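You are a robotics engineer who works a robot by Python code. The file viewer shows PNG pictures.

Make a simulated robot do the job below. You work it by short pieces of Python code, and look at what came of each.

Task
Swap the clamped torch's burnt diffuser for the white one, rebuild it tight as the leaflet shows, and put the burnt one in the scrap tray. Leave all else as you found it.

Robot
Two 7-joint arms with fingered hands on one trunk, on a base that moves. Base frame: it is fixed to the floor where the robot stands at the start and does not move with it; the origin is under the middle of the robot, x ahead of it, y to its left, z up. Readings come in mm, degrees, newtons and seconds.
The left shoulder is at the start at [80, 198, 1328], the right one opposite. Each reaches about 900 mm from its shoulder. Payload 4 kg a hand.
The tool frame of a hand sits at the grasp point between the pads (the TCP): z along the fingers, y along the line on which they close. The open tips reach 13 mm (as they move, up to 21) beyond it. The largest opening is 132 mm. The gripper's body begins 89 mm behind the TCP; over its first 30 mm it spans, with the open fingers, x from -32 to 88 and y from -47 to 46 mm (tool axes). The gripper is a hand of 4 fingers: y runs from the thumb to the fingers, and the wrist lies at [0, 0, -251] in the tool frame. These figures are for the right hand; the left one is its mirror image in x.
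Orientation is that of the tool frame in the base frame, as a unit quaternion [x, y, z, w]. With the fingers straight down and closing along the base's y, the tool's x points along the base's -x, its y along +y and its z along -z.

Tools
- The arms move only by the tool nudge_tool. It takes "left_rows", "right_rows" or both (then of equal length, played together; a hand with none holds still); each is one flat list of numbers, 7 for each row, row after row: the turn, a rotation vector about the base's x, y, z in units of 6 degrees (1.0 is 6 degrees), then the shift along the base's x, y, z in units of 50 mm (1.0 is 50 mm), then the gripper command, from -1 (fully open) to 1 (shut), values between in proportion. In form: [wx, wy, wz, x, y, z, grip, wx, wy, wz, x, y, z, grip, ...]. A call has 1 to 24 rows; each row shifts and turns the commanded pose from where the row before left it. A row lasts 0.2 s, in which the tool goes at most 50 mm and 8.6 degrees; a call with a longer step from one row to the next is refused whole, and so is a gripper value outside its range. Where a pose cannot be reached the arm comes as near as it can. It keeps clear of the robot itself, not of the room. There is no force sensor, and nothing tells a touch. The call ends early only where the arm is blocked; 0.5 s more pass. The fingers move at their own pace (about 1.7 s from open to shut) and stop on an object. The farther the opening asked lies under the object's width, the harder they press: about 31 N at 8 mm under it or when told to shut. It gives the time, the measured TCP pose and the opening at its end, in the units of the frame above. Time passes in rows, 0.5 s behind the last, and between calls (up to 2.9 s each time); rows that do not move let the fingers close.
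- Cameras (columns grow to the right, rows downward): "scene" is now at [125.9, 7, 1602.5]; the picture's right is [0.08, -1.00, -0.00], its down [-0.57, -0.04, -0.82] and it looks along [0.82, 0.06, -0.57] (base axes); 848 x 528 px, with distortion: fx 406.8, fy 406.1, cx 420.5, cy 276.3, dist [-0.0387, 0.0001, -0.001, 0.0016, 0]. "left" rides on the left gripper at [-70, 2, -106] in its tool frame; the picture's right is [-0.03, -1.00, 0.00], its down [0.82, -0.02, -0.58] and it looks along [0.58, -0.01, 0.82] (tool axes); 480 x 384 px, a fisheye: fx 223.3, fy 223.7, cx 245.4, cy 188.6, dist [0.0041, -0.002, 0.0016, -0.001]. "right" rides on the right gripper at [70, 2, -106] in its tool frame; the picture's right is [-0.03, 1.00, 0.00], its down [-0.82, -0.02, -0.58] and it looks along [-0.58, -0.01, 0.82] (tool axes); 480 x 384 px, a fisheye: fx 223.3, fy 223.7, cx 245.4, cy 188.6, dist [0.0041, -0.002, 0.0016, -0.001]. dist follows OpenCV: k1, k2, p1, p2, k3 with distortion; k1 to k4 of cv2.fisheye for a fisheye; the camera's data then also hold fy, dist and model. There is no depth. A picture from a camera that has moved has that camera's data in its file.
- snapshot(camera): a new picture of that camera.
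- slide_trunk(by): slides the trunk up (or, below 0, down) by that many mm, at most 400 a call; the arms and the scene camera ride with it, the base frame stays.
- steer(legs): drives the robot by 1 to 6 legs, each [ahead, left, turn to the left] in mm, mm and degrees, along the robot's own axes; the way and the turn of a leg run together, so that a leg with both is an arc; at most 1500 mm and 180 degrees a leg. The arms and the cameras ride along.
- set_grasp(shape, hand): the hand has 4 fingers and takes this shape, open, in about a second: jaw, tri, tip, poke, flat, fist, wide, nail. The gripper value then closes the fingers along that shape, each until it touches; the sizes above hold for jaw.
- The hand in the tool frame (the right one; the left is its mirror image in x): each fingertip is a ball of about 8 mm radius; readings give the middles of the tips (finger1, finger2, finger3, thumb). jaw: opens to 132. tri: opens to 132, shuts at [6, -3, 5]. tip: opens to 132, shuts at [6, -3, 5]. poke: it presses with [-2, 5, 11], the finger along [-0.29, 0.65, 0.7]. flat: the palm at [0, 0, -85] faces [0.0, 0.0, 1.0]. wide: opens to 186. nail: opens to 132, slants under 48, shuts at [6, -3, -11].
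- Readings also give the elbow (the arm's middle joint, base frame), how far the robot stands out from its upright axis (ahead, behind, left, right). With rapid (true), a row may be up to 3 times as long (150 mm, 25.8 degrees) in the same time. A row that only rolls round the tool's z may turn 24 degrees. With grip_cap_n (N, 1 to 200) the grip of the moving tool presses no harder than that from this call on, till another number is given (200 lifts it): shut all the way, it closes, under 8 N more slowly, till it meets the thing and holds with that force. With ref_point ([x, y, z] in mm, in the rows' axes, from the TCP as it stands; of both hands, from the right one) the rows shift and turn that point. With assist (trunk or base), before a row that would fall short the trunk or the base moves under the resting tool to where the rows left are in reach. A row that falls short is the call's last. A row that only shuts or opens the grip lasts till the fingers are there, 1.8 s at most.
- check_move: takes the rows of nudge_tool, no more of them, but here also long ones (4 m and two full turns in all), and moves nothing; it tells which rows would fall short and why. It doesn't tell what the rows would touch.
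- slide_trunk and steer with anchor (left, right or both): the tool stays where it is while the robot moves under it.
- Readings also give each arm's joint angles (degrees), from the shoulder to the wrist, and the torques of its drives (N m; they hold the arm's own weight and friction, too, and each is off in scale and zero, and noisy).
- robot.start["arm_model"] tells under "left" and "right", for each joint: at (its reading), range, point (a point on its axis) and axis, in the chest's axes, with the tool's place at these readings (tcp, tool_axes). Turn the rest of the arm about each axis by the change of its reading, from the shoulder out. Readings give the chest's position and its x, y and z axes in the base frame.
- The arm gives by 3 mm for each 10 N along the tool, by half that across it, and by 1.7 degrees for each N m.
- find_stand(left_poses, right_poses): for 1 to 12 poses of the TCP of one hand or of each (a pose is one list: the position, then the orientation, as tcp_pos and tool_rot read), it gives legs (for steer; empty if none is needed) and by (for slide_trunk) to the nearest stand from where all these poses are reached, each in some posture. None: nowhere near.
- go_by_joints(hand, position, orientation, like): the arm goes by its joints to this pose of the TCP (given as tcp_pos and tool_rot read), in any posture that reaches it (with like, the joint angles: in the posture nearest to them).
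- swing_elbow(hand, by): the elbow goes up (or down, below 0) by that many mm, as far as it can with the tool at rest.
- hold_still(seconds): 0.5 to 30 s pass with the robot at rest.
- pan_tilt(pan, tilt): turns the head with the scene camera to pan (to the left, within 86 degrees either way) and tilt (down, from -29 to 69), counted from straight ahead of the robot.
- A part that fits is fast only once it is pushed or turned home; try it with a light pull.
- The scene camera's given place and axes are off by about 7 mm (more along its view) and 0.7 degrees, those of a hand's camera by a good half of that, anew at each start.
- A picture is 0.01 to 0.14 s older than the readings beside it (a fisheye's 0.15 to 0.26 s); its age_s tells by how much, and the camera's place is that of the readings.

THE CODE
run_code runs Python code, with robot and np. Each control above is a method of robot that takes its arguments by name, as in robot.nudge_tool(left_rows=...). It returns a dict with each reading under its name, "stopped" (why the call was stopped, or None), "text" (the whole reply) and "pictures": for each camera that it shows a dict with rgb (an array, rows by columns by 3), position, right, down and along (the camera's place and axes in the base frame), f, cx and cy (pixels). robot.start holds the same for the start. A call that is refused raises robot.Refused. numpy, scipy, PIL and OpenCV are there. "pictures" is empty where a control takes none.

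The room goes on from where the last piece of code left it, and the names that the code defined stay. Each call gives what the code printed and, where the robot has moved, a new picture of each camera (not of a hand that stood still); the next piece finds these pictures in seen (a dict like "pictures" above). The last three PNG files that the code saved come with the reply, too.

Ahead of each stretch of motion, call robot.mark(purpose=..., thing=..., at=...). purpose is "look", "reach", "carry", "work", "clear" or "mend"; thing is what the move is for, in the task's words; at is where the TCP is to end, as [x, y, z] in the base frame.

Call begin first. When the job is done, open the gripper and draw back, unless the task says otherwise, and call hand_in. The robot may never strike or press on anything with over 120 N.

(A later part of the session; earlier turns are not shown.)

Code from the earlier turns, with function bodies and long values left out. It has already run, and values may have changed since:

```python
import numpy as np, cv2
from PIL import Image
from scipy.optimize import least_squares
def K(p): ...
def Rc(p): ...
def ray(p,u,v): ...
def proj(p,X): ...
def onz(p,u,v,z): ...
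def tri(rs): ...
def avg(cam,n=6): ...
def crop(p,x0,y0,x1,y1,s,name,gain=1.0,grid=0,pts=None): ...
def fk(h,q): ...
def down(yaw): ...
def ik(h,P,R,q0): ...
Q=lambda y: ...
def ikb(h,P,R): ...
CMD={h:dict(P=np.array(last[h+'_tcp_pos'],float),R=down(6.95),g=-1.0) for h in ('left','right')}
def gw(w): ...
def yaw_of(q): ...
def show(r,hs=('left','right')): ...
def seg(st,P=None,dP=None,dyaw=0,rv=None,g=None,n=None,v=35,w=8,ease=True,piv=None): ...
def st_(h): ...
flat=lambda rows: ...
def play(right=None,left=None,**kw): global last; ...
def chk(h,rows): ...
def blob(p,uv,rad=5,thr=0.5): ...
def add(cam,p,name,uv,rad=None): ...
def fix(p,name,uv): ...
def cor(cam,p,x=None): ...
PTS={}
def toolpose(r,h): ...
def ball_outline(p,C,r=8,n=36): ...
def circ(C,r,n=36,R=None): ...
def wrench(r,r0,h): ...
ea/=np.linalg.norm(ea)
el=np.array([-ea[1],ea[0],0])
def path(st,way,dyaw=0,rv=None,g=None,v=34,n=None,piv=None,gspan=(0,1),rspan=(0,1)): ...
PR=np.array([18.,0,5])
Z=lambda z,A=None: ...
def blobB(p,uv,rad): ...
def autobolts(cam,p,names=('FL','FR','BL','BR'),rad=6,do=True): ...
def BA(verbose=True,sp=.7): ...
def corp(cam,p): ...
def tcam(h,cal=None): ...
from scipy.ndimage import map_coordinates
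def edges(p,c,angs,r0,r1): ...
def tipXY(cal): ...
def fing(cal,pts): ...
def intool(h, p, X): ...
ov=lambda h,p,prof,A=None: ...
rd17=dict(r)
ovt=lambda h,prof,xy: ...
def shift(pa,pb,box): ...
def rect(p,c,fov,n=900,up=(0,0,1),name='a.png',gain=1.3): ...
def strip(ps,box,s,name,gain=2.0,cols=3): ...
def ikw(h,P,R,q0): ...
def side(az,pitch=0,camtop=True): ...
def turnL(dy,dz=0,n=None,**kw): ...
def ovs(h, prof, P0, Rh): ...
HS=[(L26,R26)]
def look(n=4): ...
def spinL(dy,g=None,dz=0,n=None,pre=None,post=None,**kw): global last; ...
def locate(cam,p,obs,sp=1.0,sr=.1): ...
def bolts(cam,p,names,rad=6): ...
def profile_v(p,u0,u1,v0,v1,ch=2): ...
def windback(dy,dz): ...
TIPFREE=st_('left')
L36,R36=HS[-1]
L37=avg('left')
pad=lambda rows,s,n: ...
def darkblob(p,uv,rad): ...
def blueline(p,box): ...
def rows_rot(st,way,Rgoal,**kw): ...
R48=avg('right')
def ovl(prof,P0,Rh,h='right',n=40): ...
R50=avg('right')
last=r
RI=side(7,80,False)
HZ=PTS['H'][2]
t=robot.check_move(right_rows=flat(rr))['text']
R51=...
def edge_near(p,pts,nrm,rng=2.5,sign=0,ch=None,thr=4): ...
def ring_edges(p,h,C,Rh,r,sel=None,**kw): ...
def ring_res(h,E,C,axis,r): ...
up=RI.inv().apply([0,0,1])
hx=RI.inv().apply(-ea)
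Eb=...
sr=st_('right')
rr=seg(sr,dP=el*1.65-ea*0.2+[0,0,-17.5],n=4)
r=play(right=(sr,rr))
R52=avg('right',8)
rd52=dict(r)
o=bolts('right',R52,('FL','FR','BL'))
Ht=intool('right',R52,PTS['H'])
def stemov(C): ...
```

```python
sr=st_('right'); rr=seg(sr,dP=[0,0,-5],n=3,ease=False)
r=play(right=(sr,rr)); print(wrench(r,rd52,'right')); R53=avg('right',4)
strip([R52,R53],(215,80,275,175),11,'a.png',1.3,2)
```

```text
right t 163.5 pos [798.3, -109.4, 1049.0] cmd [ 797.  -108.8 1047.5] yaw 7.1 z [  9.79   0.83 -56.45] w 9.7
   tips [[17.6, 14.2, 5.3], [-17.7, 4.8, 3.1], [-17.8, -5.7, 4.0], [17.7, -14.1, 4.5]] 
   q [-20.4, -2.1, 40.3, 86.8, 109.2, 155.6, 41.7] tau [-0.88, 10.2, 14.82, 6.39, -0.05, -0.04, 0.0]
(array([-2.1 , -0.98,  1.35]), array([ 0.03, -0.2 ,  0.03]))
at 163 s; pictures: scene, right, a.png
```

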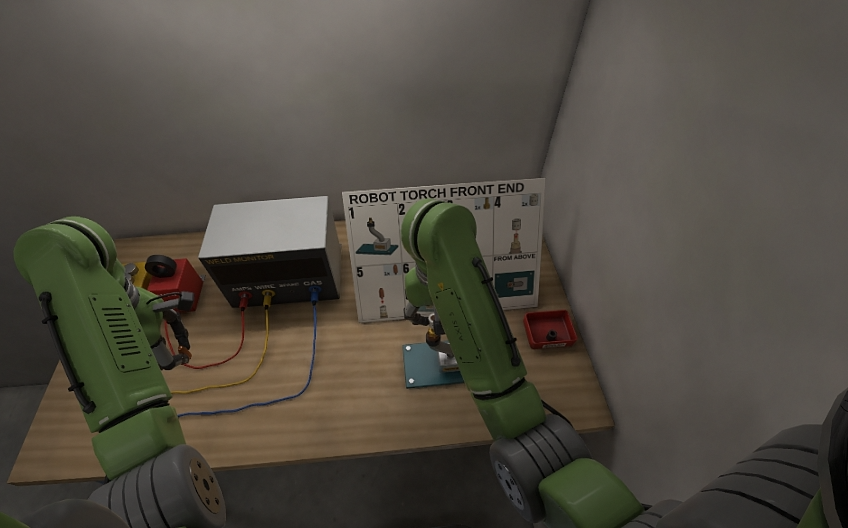

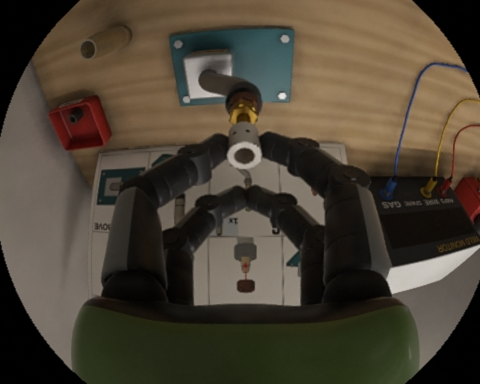

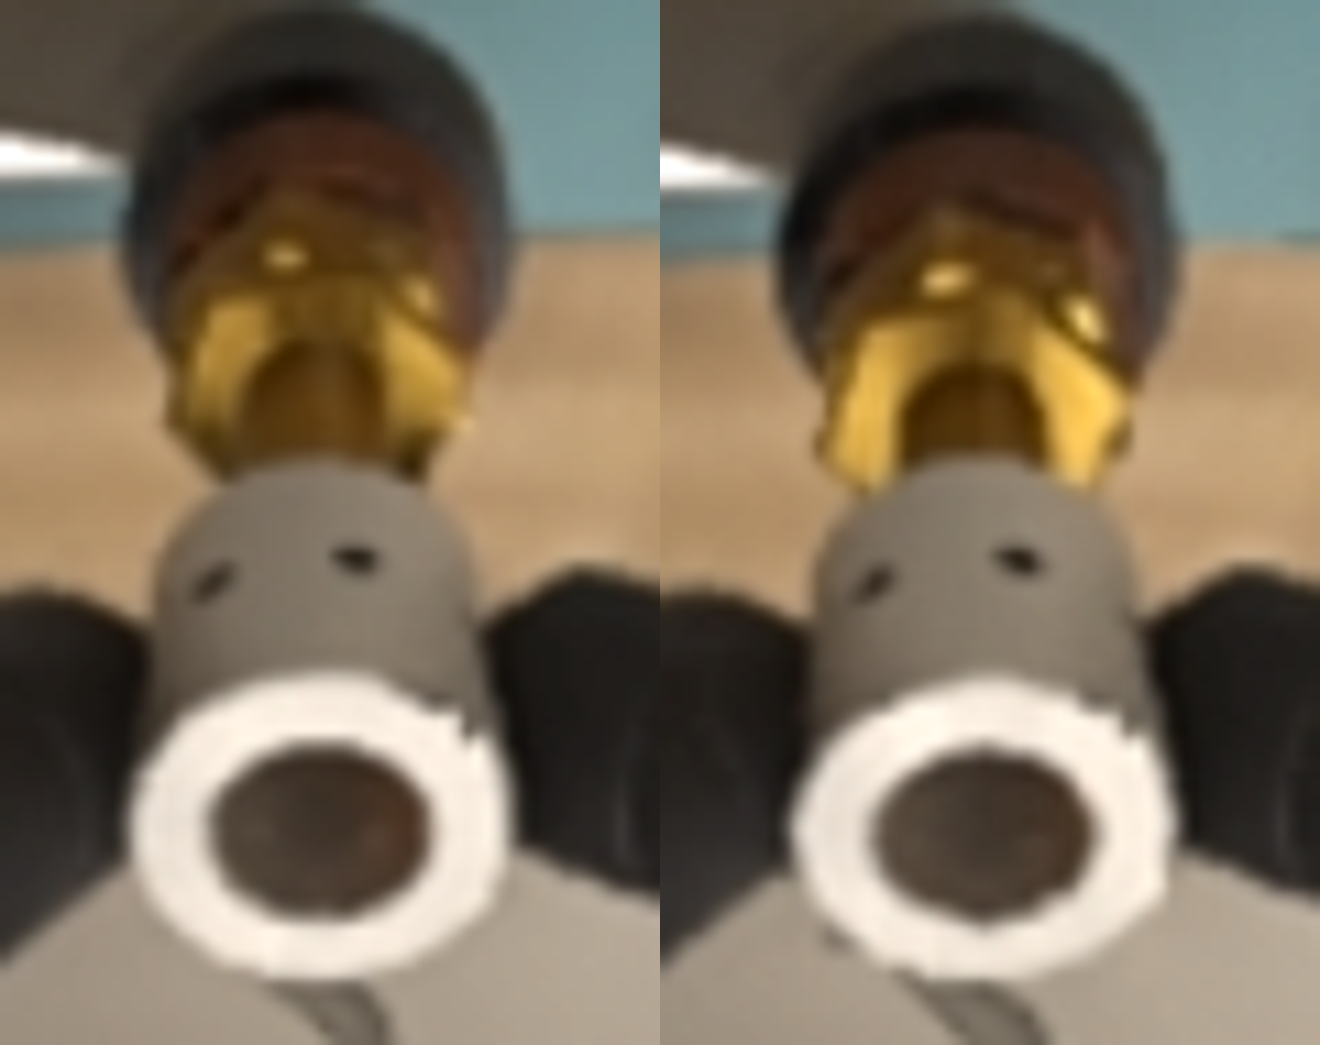

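```python
robot.mark(purpose="carry",thing="white diffuser",at=[797,-109,1027])
sr=st_('right'); rr=seg(sr,dP=[0,0,-19],n=6)
r=play(right=(sr,rr)); print(wrench(r,rd52,'right')); R54=avg('right',4)
strip([R53,R54],(215,85,275,180),11,'a.png',1.2,2)
```

```text
right t 164.9 pos [797.1, -109.6, 1030.0] cmd [ 797.  -108.8 1028.5] yaw 7.1 z [  9.79   0.83 -56.45] w 9.7
   tips [[17.6, 14.2, 5.3], [-17.7, 4.8, 3.1], [-17.8, -5.7, 4.0], [17.7, -14.1, 4.5]] 
   q [-20.4, -1.4, 35.2, 88.5, 115.2, 148.7, 47.7] tau [-0.54, 10.27, 14.66, 6.52, -0.01, -0.04, 0.02]
(array([-1.68, -1.25,  1.24]), array([ 0.21, -0.23,  0.04]))
at 165 s; pictures: scene, right, a.png
```

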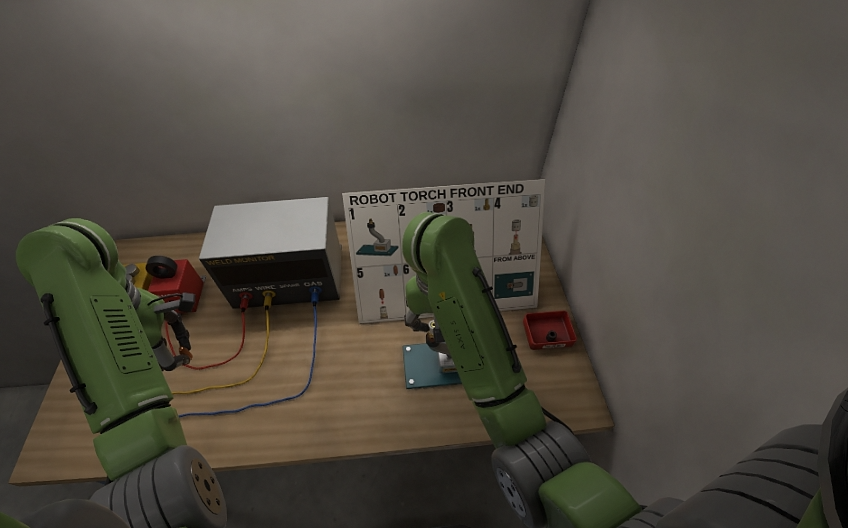

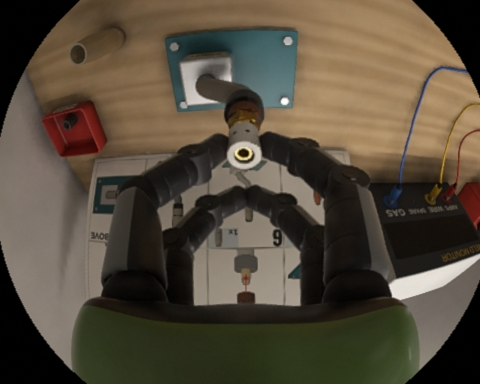

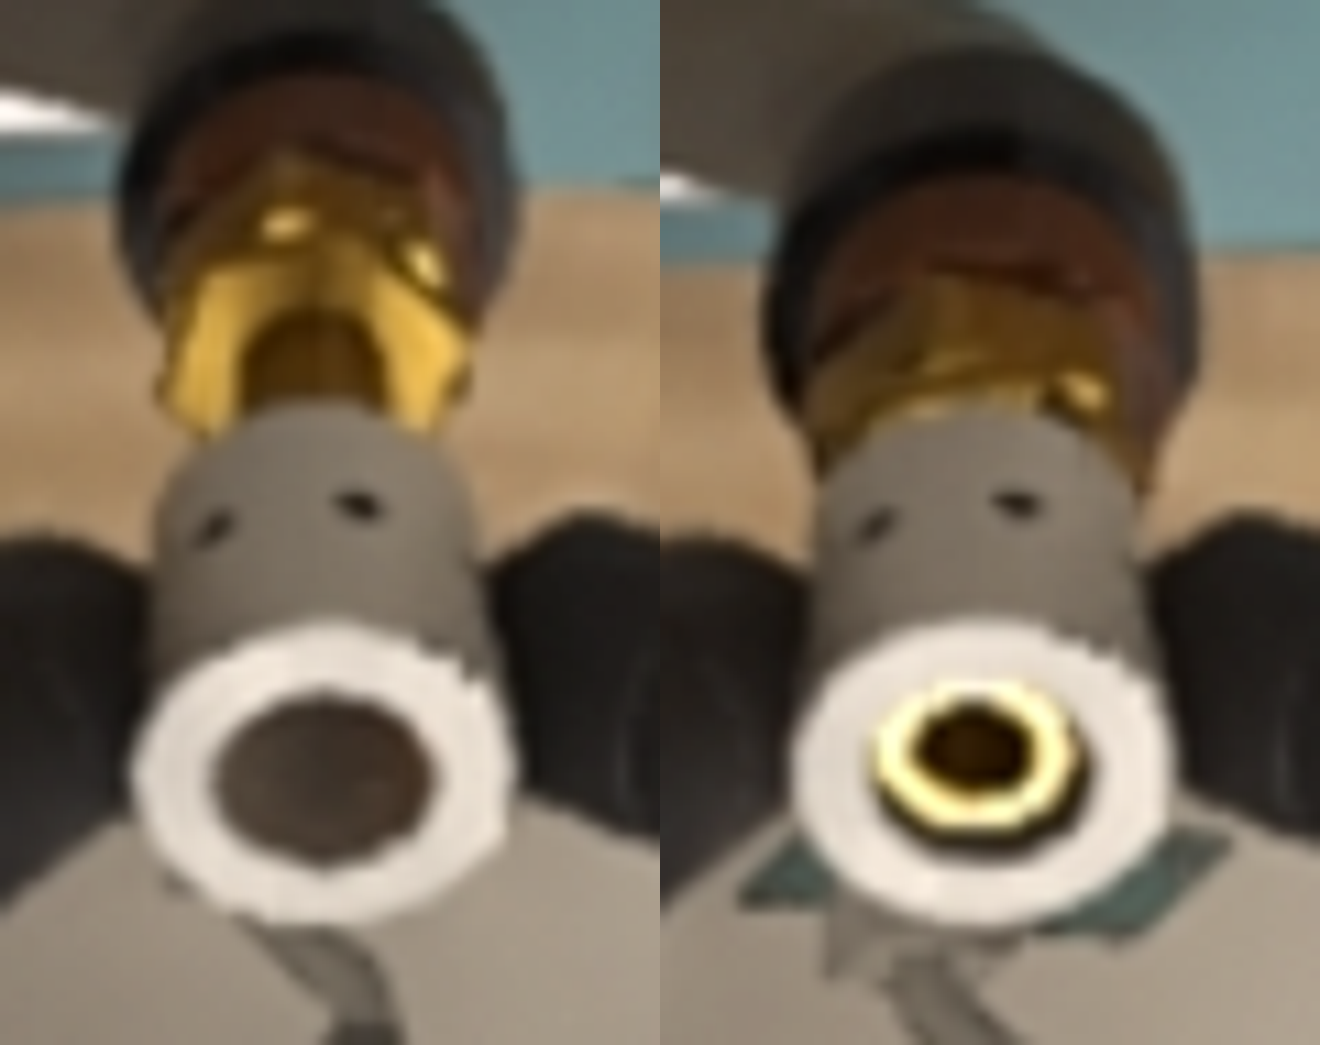

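```python
rb=dict(last)
sr=st_('right'); rr=seg(sr,dP=[0,0,-3.5],n=2,ease=False)
r=play(right=(sr,rr)); print(wrench(r,rb,'right')); R55=avg('right',4)
strip([R54,R55],(215,85,275,180),11,'a.png',1.2,2)
```

```text
right t 165.7 pos [797.4, -111.6, 1026.3] cmd [ 797.  -108.8 1025. ] yaw 7.1 z [  9.9    0.84 -56.43] w 9.7
   tips [[17.6, 14.2, 5.3], [-17.7, 4.8, 3.1], [-17.8, -5.7, 4.0], [17.7, -14.1, 4.5]] 
   q [-20.3, -1.2, 34.6, 88.7, 115.8, 148.0, 48.2] tau [-0.78, 9.26, 12.33, 5.38, 0.21, 0.06, 0.05]
(array([ 0.98,  1.17, -4.67]), array([ 0.06, -0.07, -0.02]))
at 166 s; pictures: scene, a.png
```

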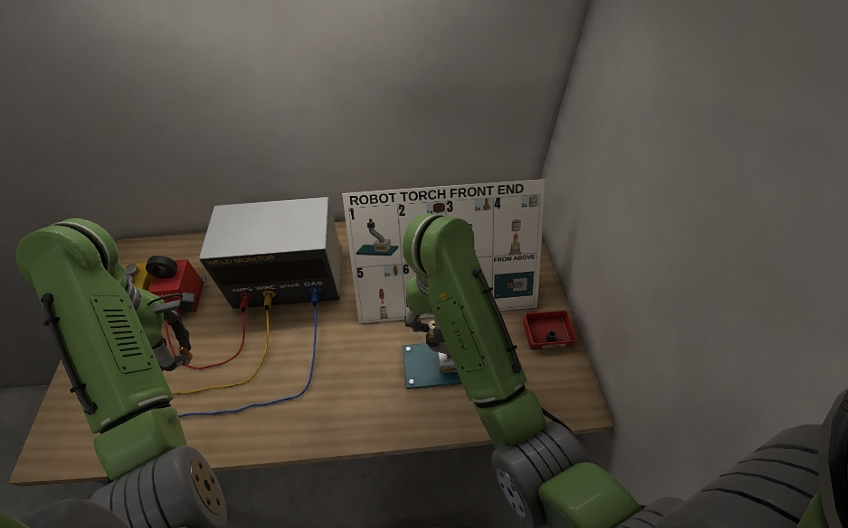

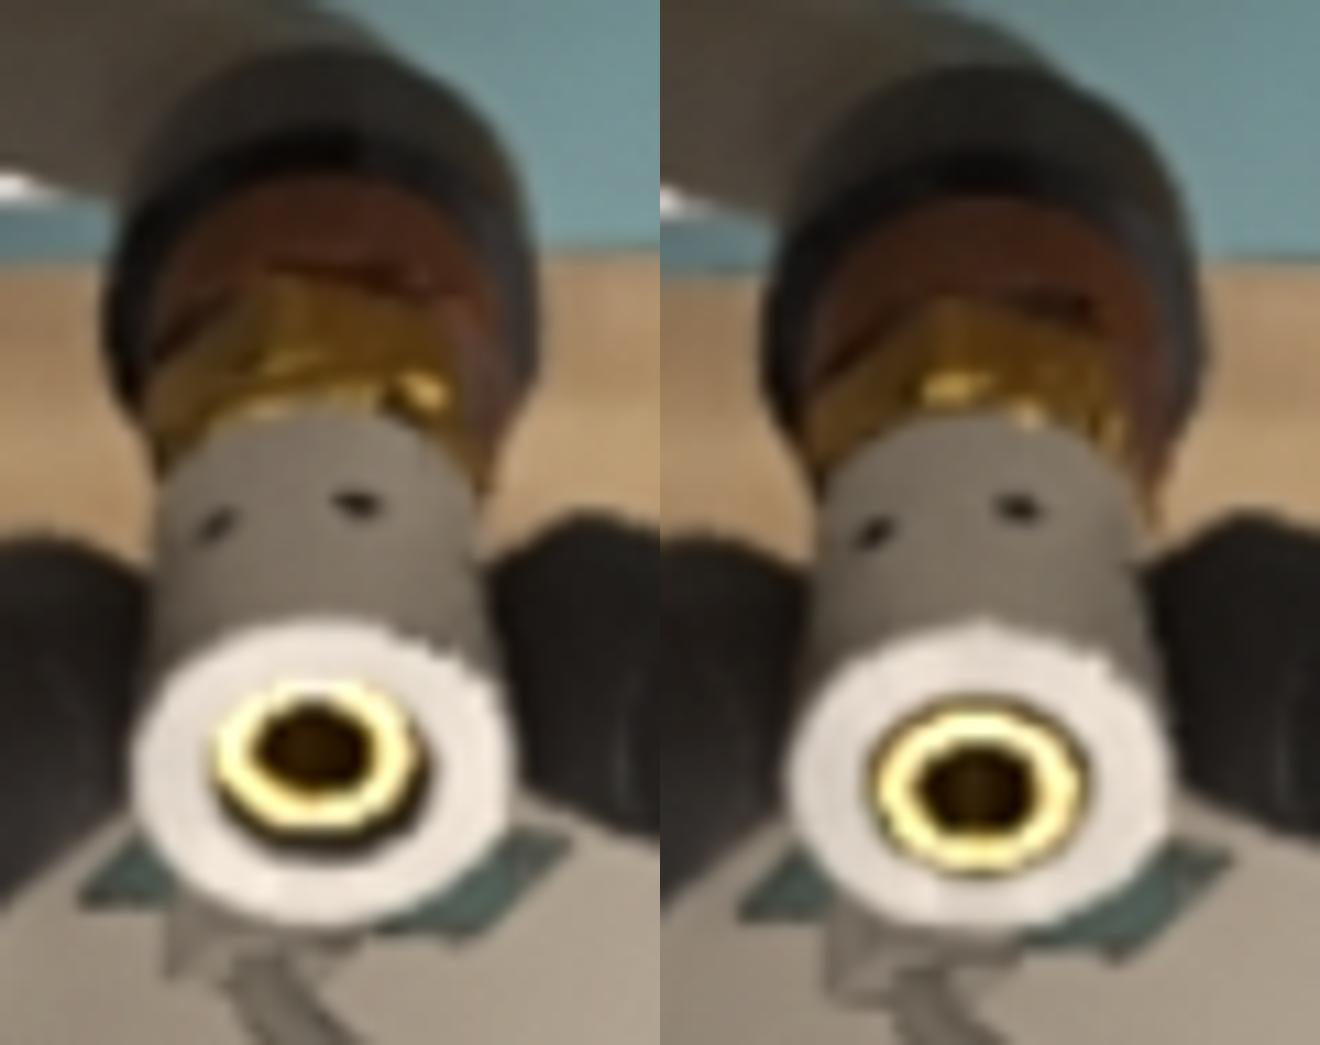

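```python
RO=side(12,55,False)
sr=st_('right'); rr=seg(sr,dP=[0,0,1],g=gw(40),n=1)+seg(sr,n=2)
rr+=rows_rot(sr,[Z(1020)-45*ea,Z(1000)-88*ea-4*el,Z(968)-102*ea-9*el],RO,piv=PR,n=9)
sl=st_('left'); rl=seg(sl,n=6)+path(sl,[[745,120,1082],[773,-70,1080],TIPFREE['P']+[0,0,16]],n=16)
t=robot.check_move(right_rows=flat(pad(rr,sr,22)),left_rows=flat(rl))['text']; print(t)
if t.startswith('every'):
    robot.mark(purpose="carry",thing="contact tip",at=[float(x) for x in sl['P']])
    r=play(right=(sr,rr),left=(sl,rl)); rd56=dict(r)
    L56=avg('left',8); R56=avg('right',8)
    strip([L37,L56],(210,95,265,180),11,'a.png',1.4,2)
    crop(R56,215,205,285,310,10,'b.png',1.5,10)
```

```text
every row is in reach
left fingertips at the last pose, as now bent (base frame): [[789.0, -109.0, 1066.0], [773.0, -76.0, 1066.0], [763.0, -80.0, 1067.0], [767.0, -116.0, 1066.0]]
right fingertips at the last pose, as now bent (base frame): [[678.0, -121.0, 969.0], [708.0, -124.0, 991.0], [710.0, -134.0, 991.0], [684.0, -149.0, 969.0]]
right t 172.2 pos [692.4, -131.7, 983.3] cmd [ 692.2 -131.6  982.4] yaw 12.2 z [ 32.13   6.94 -46.93] w 39.3
   tips [[17.6, 27.7, 5.8], [-17.6, 28.4, 4.9], [-17.8, -28.6, 5.1], [17.1, -28.0, 5.5]] 
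   q [-35.0, -29.2, 12.5, 127.6, 134.2, 95.7, 89.3] tau [-1.28, 2.87, 8.59, 6.84, -0.49, -0.23, 0.01]
left t 172.2 pos [773.5, -96.6, 1071.5] cmd [ 775.4  -94.9 1069.1] yaw -73.0 z [ -0.18   0.14 -57.3 ] w 4.9
   tips [[-18.3, 10.4, 4.7], [18.4, 5.6, 5.0], [18.0, -5.9, 4.2], [-17.3, -12.4, 5.0]] 
   q [-31.4, 0.5, 65.0, 49.1, 115.4, 153.1, 156.9] tau [1.34, 12.96, 12.12, 6.64, 0.02, 0.03, -0.02]
at 172 s; pictures: scene, right, left, a.png, b.png
```

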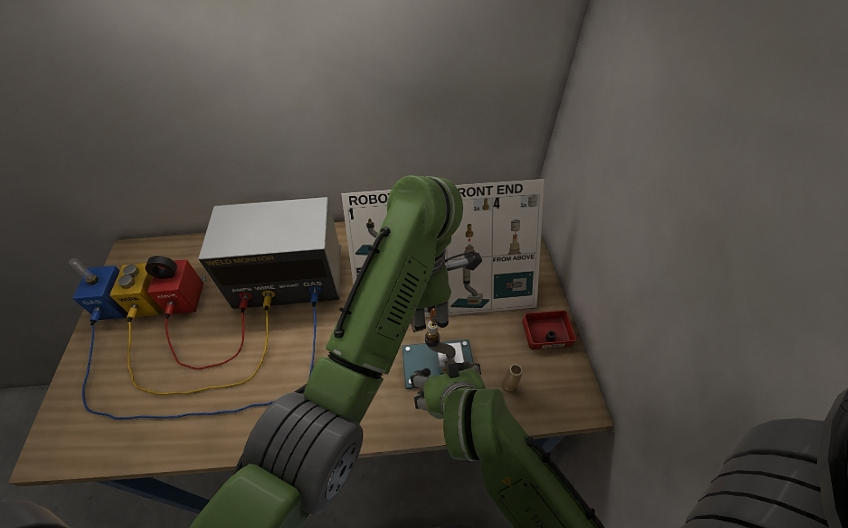

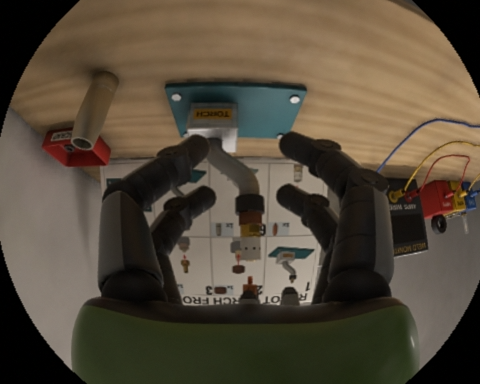

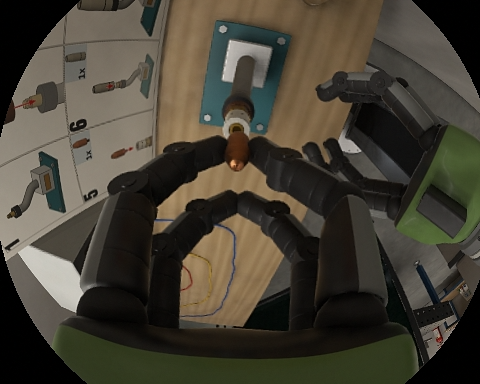

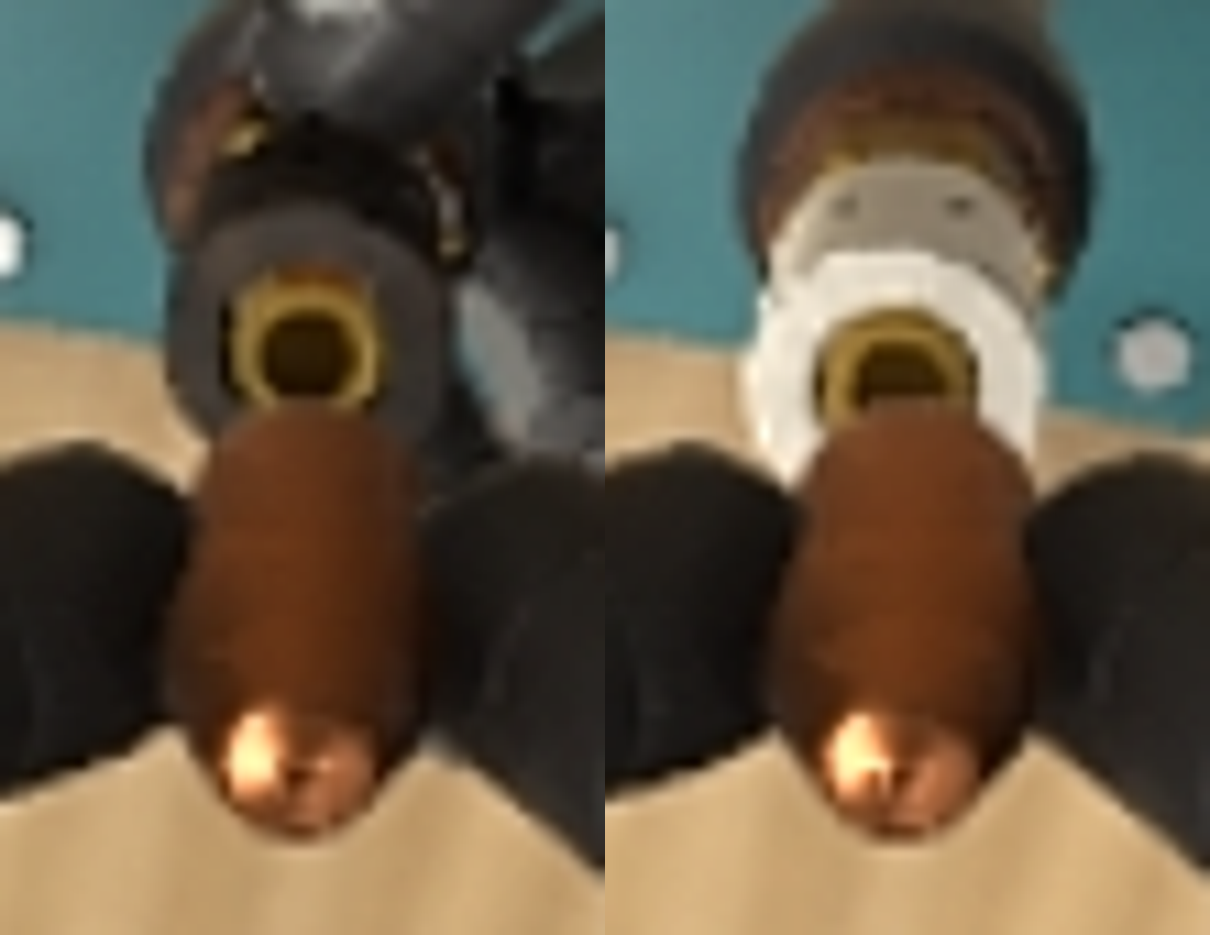

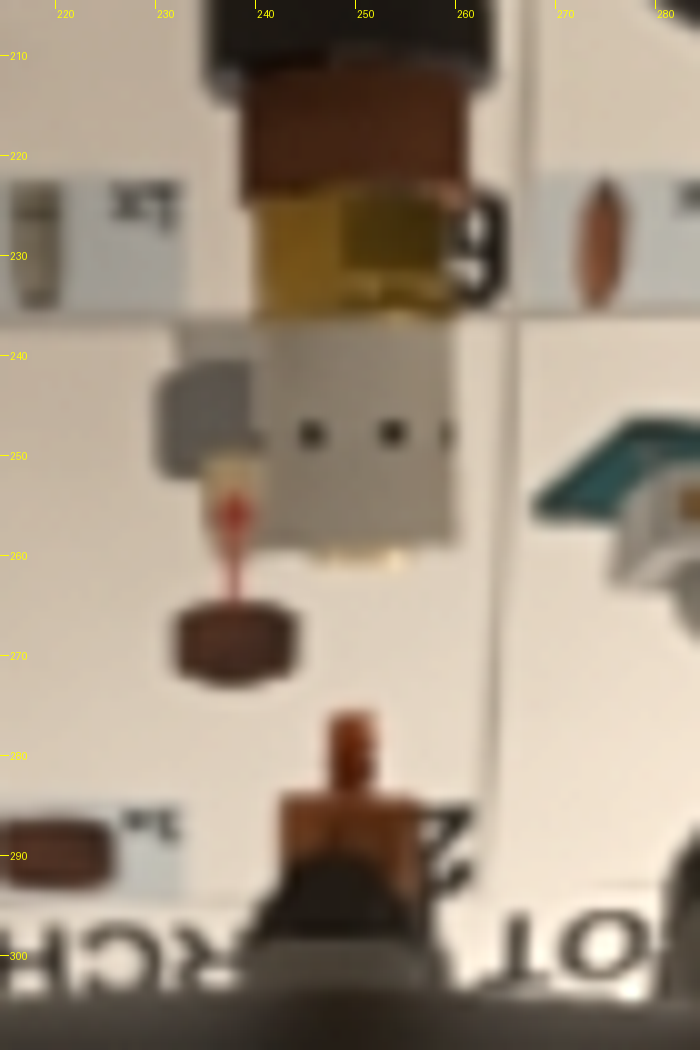

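```python
sl=st_('left'); rl=seg(sl,dP=sl['R'].apply([0.65,2.0,12.3]),n=4)
robot.mark(purpose="carry",thing="contact tip",at=[float(x) for x in sl['P']])
r=play(left=(sl,rl)); rd57=dict(r)
L57=avg('left',8); R57=avg('right',8)
strip([L36,L57],(210,95,265,180),11,'a.png',1.4,2)
crop(R57,230,235,270,290,18,'b.png',1.3,5)
```

```text
left t 173.3 pos [774.4, -94.4, 1058.8] cmd [ 777.1  -93.7 1056.8] yaw -73.0 z [ -0.21   0.3  -57.3 ] w 4.9
   tips [[-18.3, 10.4, 4.7], [18.4, 5.6, 5.0], [18.0, -5.9, 4.2], [-17.3, -12.4, 5.0]] 
   q [-31.1, 1.1, 61.9, 50.9, 117.1, 151.1, 158.4] tau [1.44, 13.78, 11.9, 6.82, 0.02, 0.04, 0.06]
at 173 s; pictures: scene, left, a.png, b.png
```

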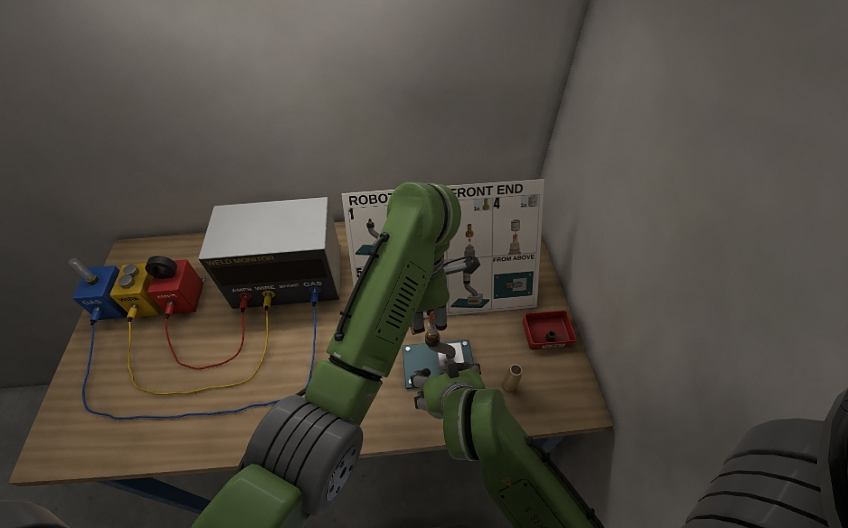

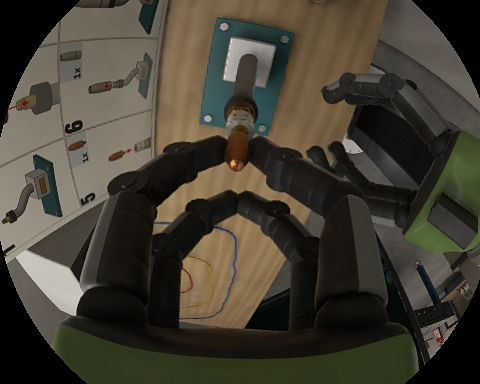

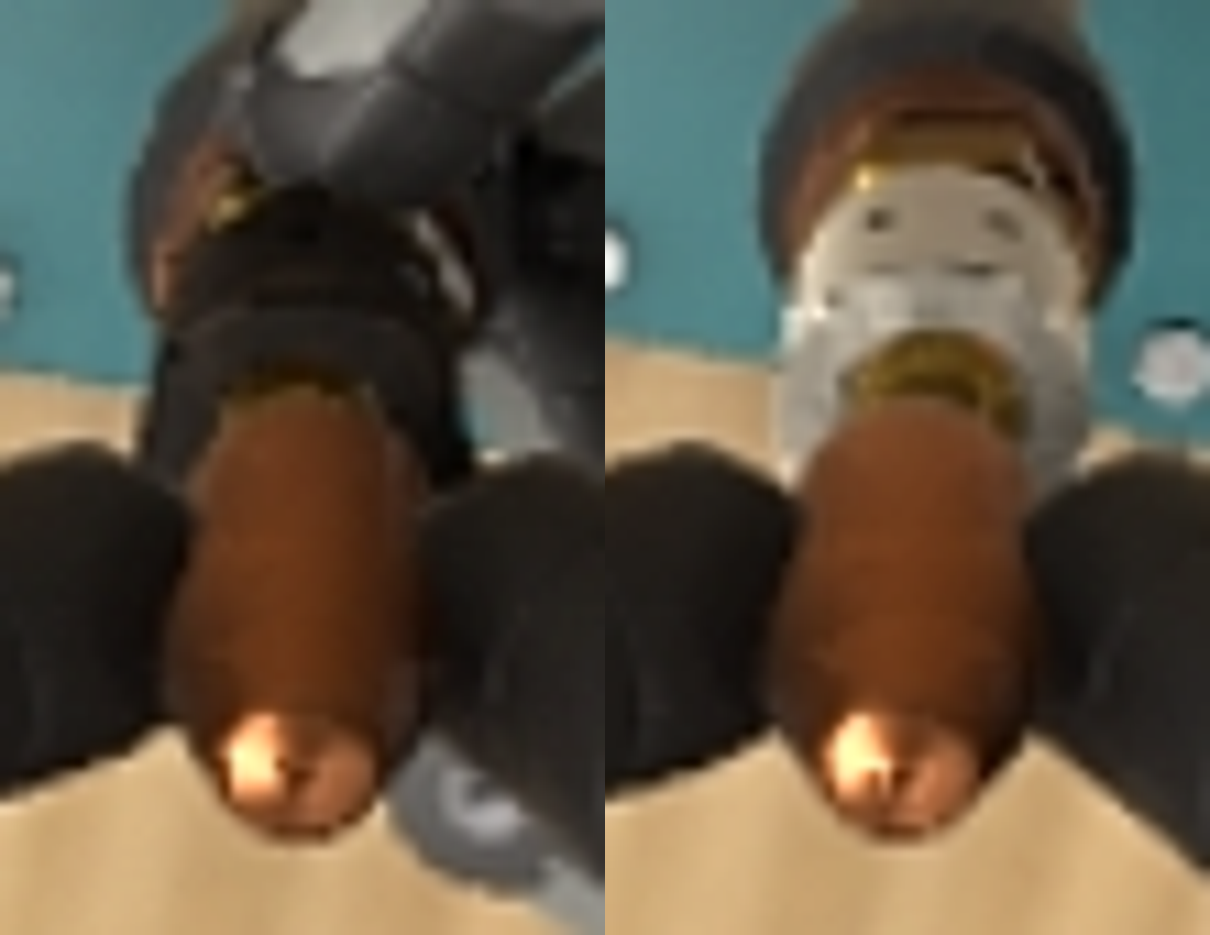

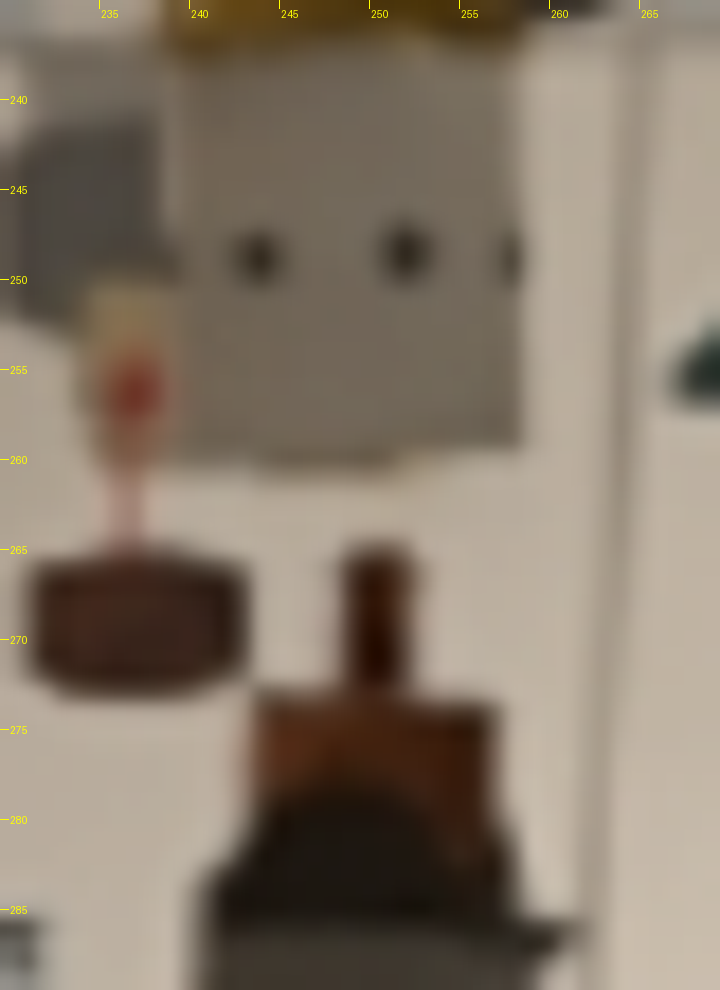

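```python
sl=st_('left'); rl=seg(sl,dP=sl['R'].apply([-1.3,-0.7,2.0]),n=2)
r=play(left=(sl,rl)); rd58=dict(r)
L58=avg('left',8); R58=avg('right',8)
strip([L36,L58],(210,95,265,180),11,'a.png',1.4,2)
crop(R58,230,235,270,290,18,'b.png',1.3,5)
```

```text
left t 173.9 pos [774.3, -96.4, 1057.2] cmd [ 776.8  -95.2 1054.8] yaw -73.0 z [ -0.12   0.23 -57.3 ] w 4.9
   tips [[-18.3, 10.4, 4.7], [18.4, 5.6, 5.0], [18.0, -5.9, 4.2], [-17.3, -12.4, 5.0]] 
   q [-31.2, 1.0, 61.4, 51.3, 117.3, 150.8, 158.8] tau [0.61, 13.8, 11.92, 6.56, 0.03, 0.06, 0.07]
at 174 s; pictures: scene, a.png, b.png
```

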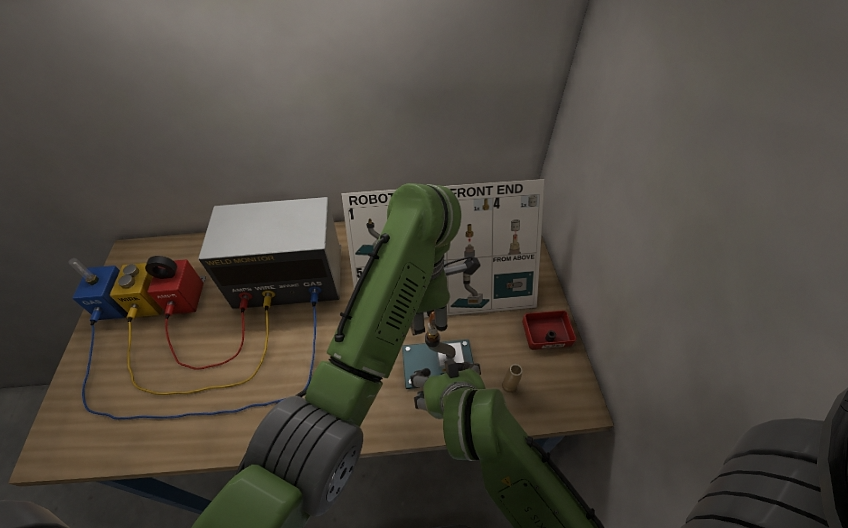

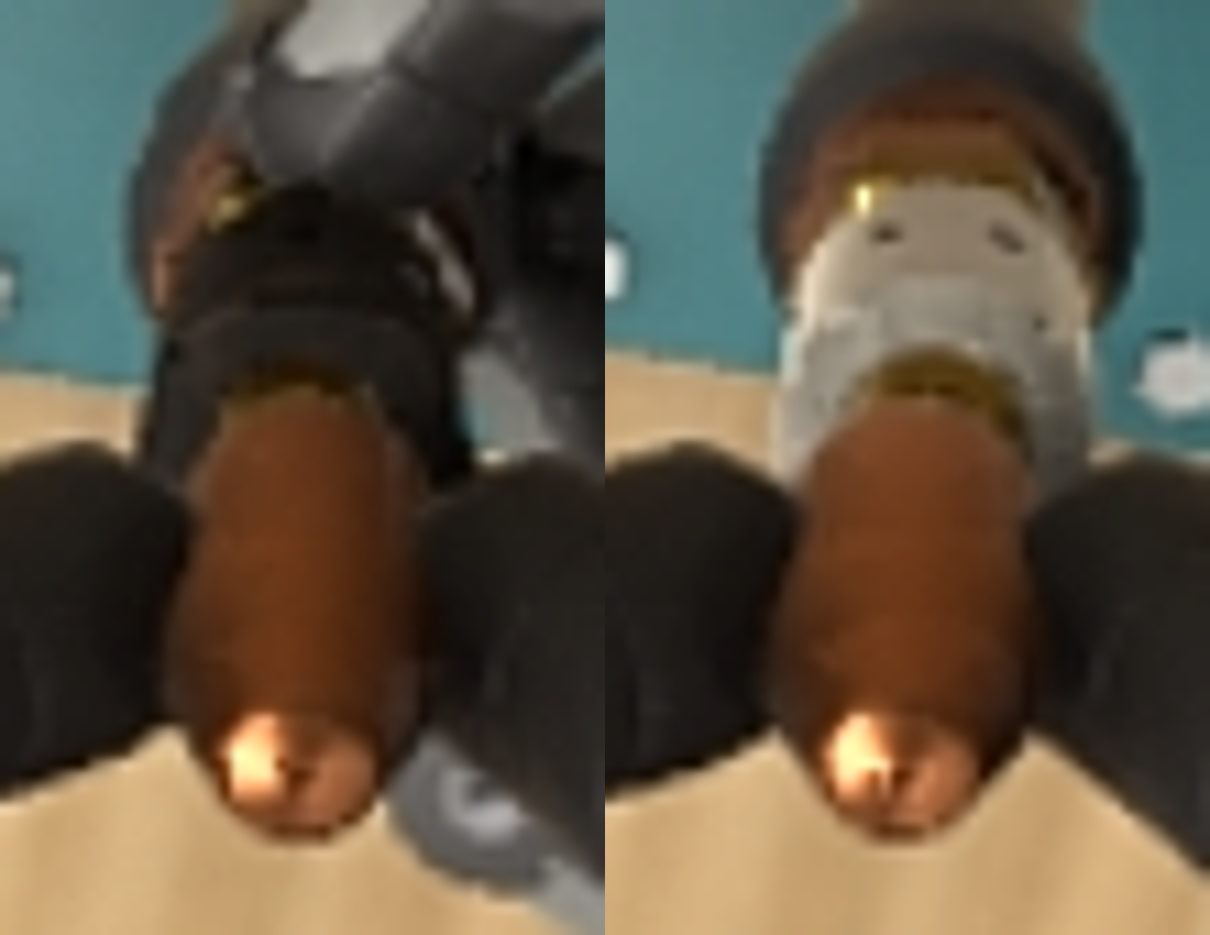

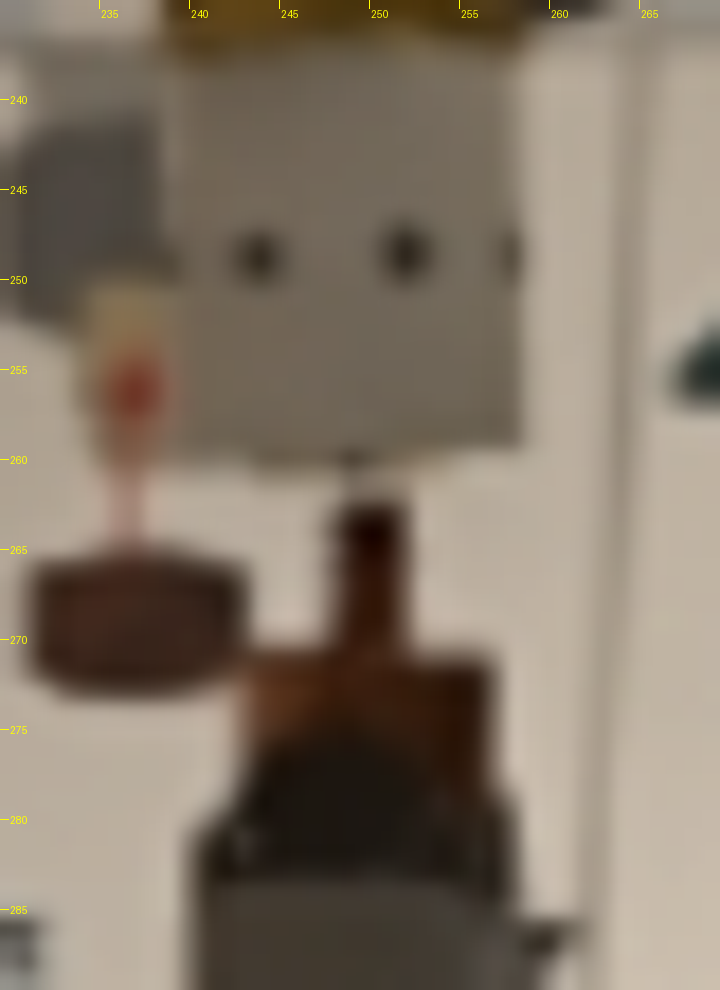

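```python
L60=avg('left',6); R60=avg('right',6); S60=avg('scene',3)
Image.fromarray(S60['rgb']).save('s.png')
crop(L60,200,80,290,190,9,'a.png',1.8,grid=10)
crop(R60,215,205,285,310,9,'b.png',2.0,grid=10)
print(last['text'][:3000])
```

```text
time_s: 173.9
left_tcp_pos: [774.3, -96.4, 1057.2]
left_tool_rot: [0.595, 0.804, 0.001, -0.002]
left_gripper_width: 4.9
left_shape: jaw
left_fingertips: [[-18.3, 10.4, 4.7], [18.4, 5.6, 5.0], [18.0, -5.9, 4.2], [-17.3, -12.4, 5.0]]
left_joint angles: [-31.2, 1.0, 61.4, 51.3, 117.3, 150.8, 158.8]
left_joint torques: [0.61, 13.8, 11.92, 6.56, 0.03, 0.06, 0.07]
left_elbow: [505.1, 26.1, 1218.5]
right_tcp_pos: [692.4, -131.7, 983.2]
right_tool_rot: [-0.1, 0.948, 0.032, 0.299]
right_gripper_width: 39.3
right_shape: jaw
right_fingertips: [[17.6, 27.7, 5.8], [-17.6, 28.4, 4.9], [-17.8, -28.6, 5.1], [17.1, -28.0, 5.5]]
right_joint angles: [-35.0, -29.3, 12.5, 127.6, 134.3, 95.7, 89.3]
right_joint torques: [-0.94, 2.39, 8.61, 6.95, -0.44, -0.3, -0.01]
right_elbow: [326.7, -362.2, 1116.8]
left joints allow a turn about the tool's z of: [350.0, -20.0]
trunk travel left (down, up): [-839.0, 1.0]
robot x, y, heading: [293.3, -110.7, 6.6]
stands out: [535.0, 275.0, 290.0, 326.0]
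chest position: [298.7, -111.6, 1433.6]
chest axes: [[0.9927, 0.121, -0.0014], [-0.121, 0.9927, 0.0006], [0.0015, -0.0004, 1.0]]
head pan, tilt: [-4.9, 53.9]
at 174 s; pictures: s.png, a.png, b.png
```

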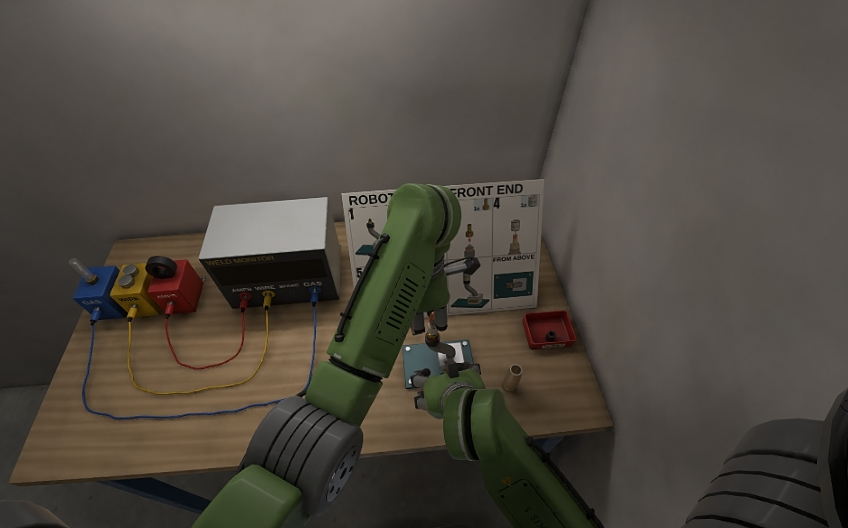

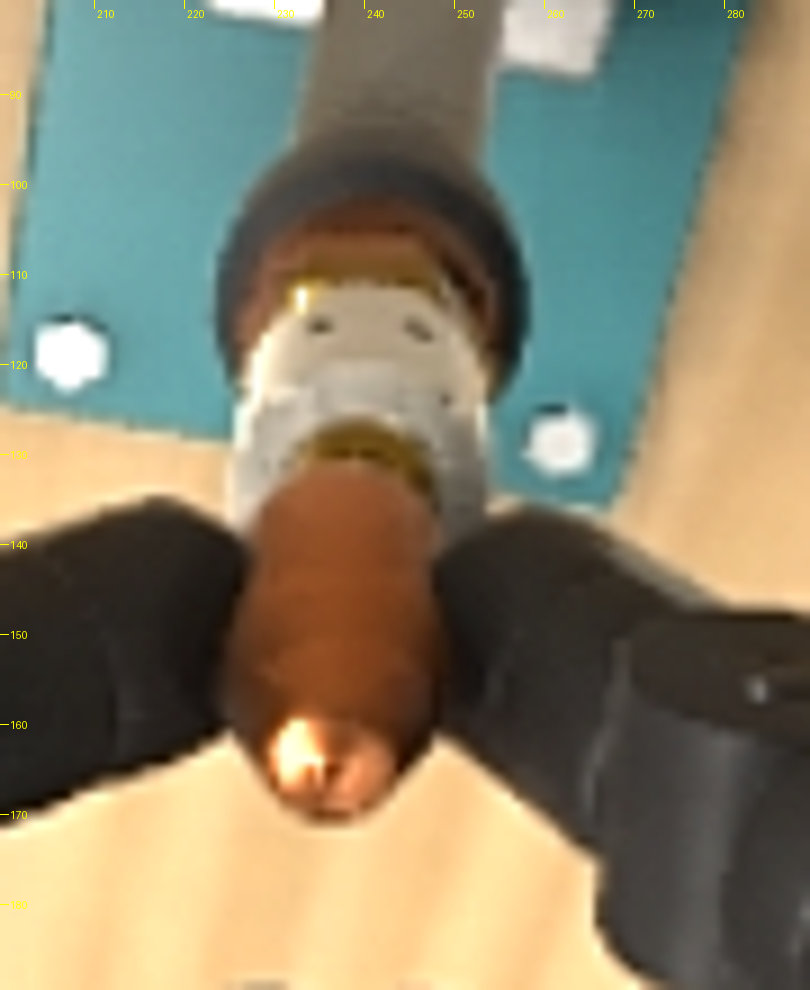

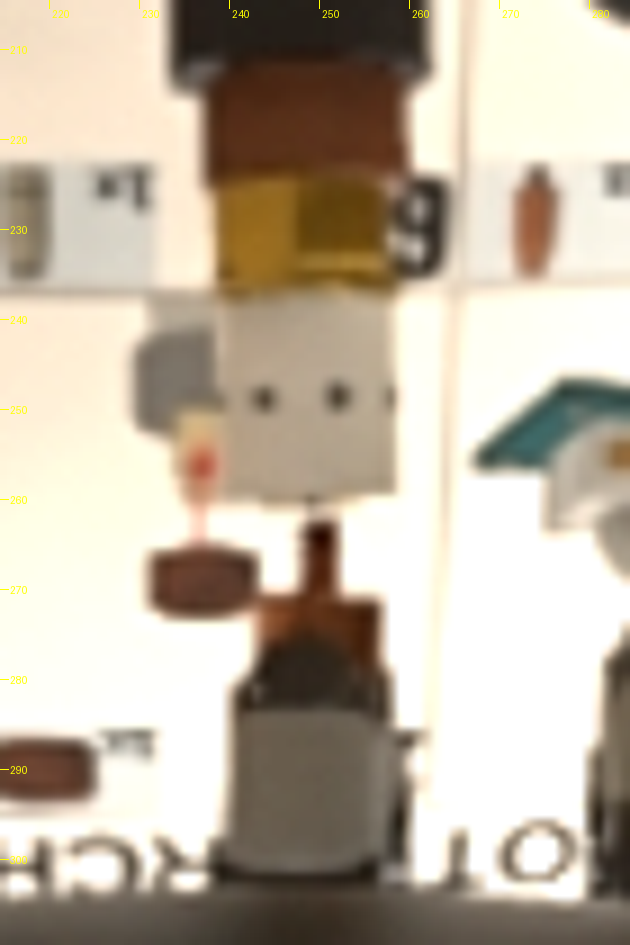

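```python
def look2(n=4):
    HS.append((avg('left',n),avg('right',n)))
    strip([h[0] for h in HS[-4:]],(218,98,260,176),8,'a.png',1.8,4)
    strip([h[1] for h in HS[-4:]],(228,215,270,300),8,'b.png',2.0,4)
HS.append((L60,R60))
sl=st_('left'); d=sl['R'].apply([-1.3,-0.9,0])
robot.mark(purpose='carry',thing='contact tip',at=list(sl['P']+d))
rl=seg(sl,dP=d,n=2)
r=play(left=(sl,rl),grip_cap_n=15); print(wrench(r,rd17,'left'))
look2()
```

```text
left t 174.7 pos [774.1, -96.7, 1057.6] cmd [ 776.3  -96.7 1054.8] yaw -73.0 z [ -0.12   0.23 -57.3 ] w 4.9
   tips [[-18.3, 10.4, 4.7], [18.4, 5.6, 5.0], [18.0, -5.9, 4.2], [-17.3, -12.4, 5.0]] 
   q [-31.4, 1.2, 61.2, 51.3, 117.4, 150.8, 159.0] tau [0.59, 12.91, 12.4, 6.58, -0.16, 0.15, 0.01]
(array([-0.29, -0.17,  1.24]), array([ 0.13,  0.1 , -0.06]))
at 175 s; pictures: scene, a.png, b.png
```

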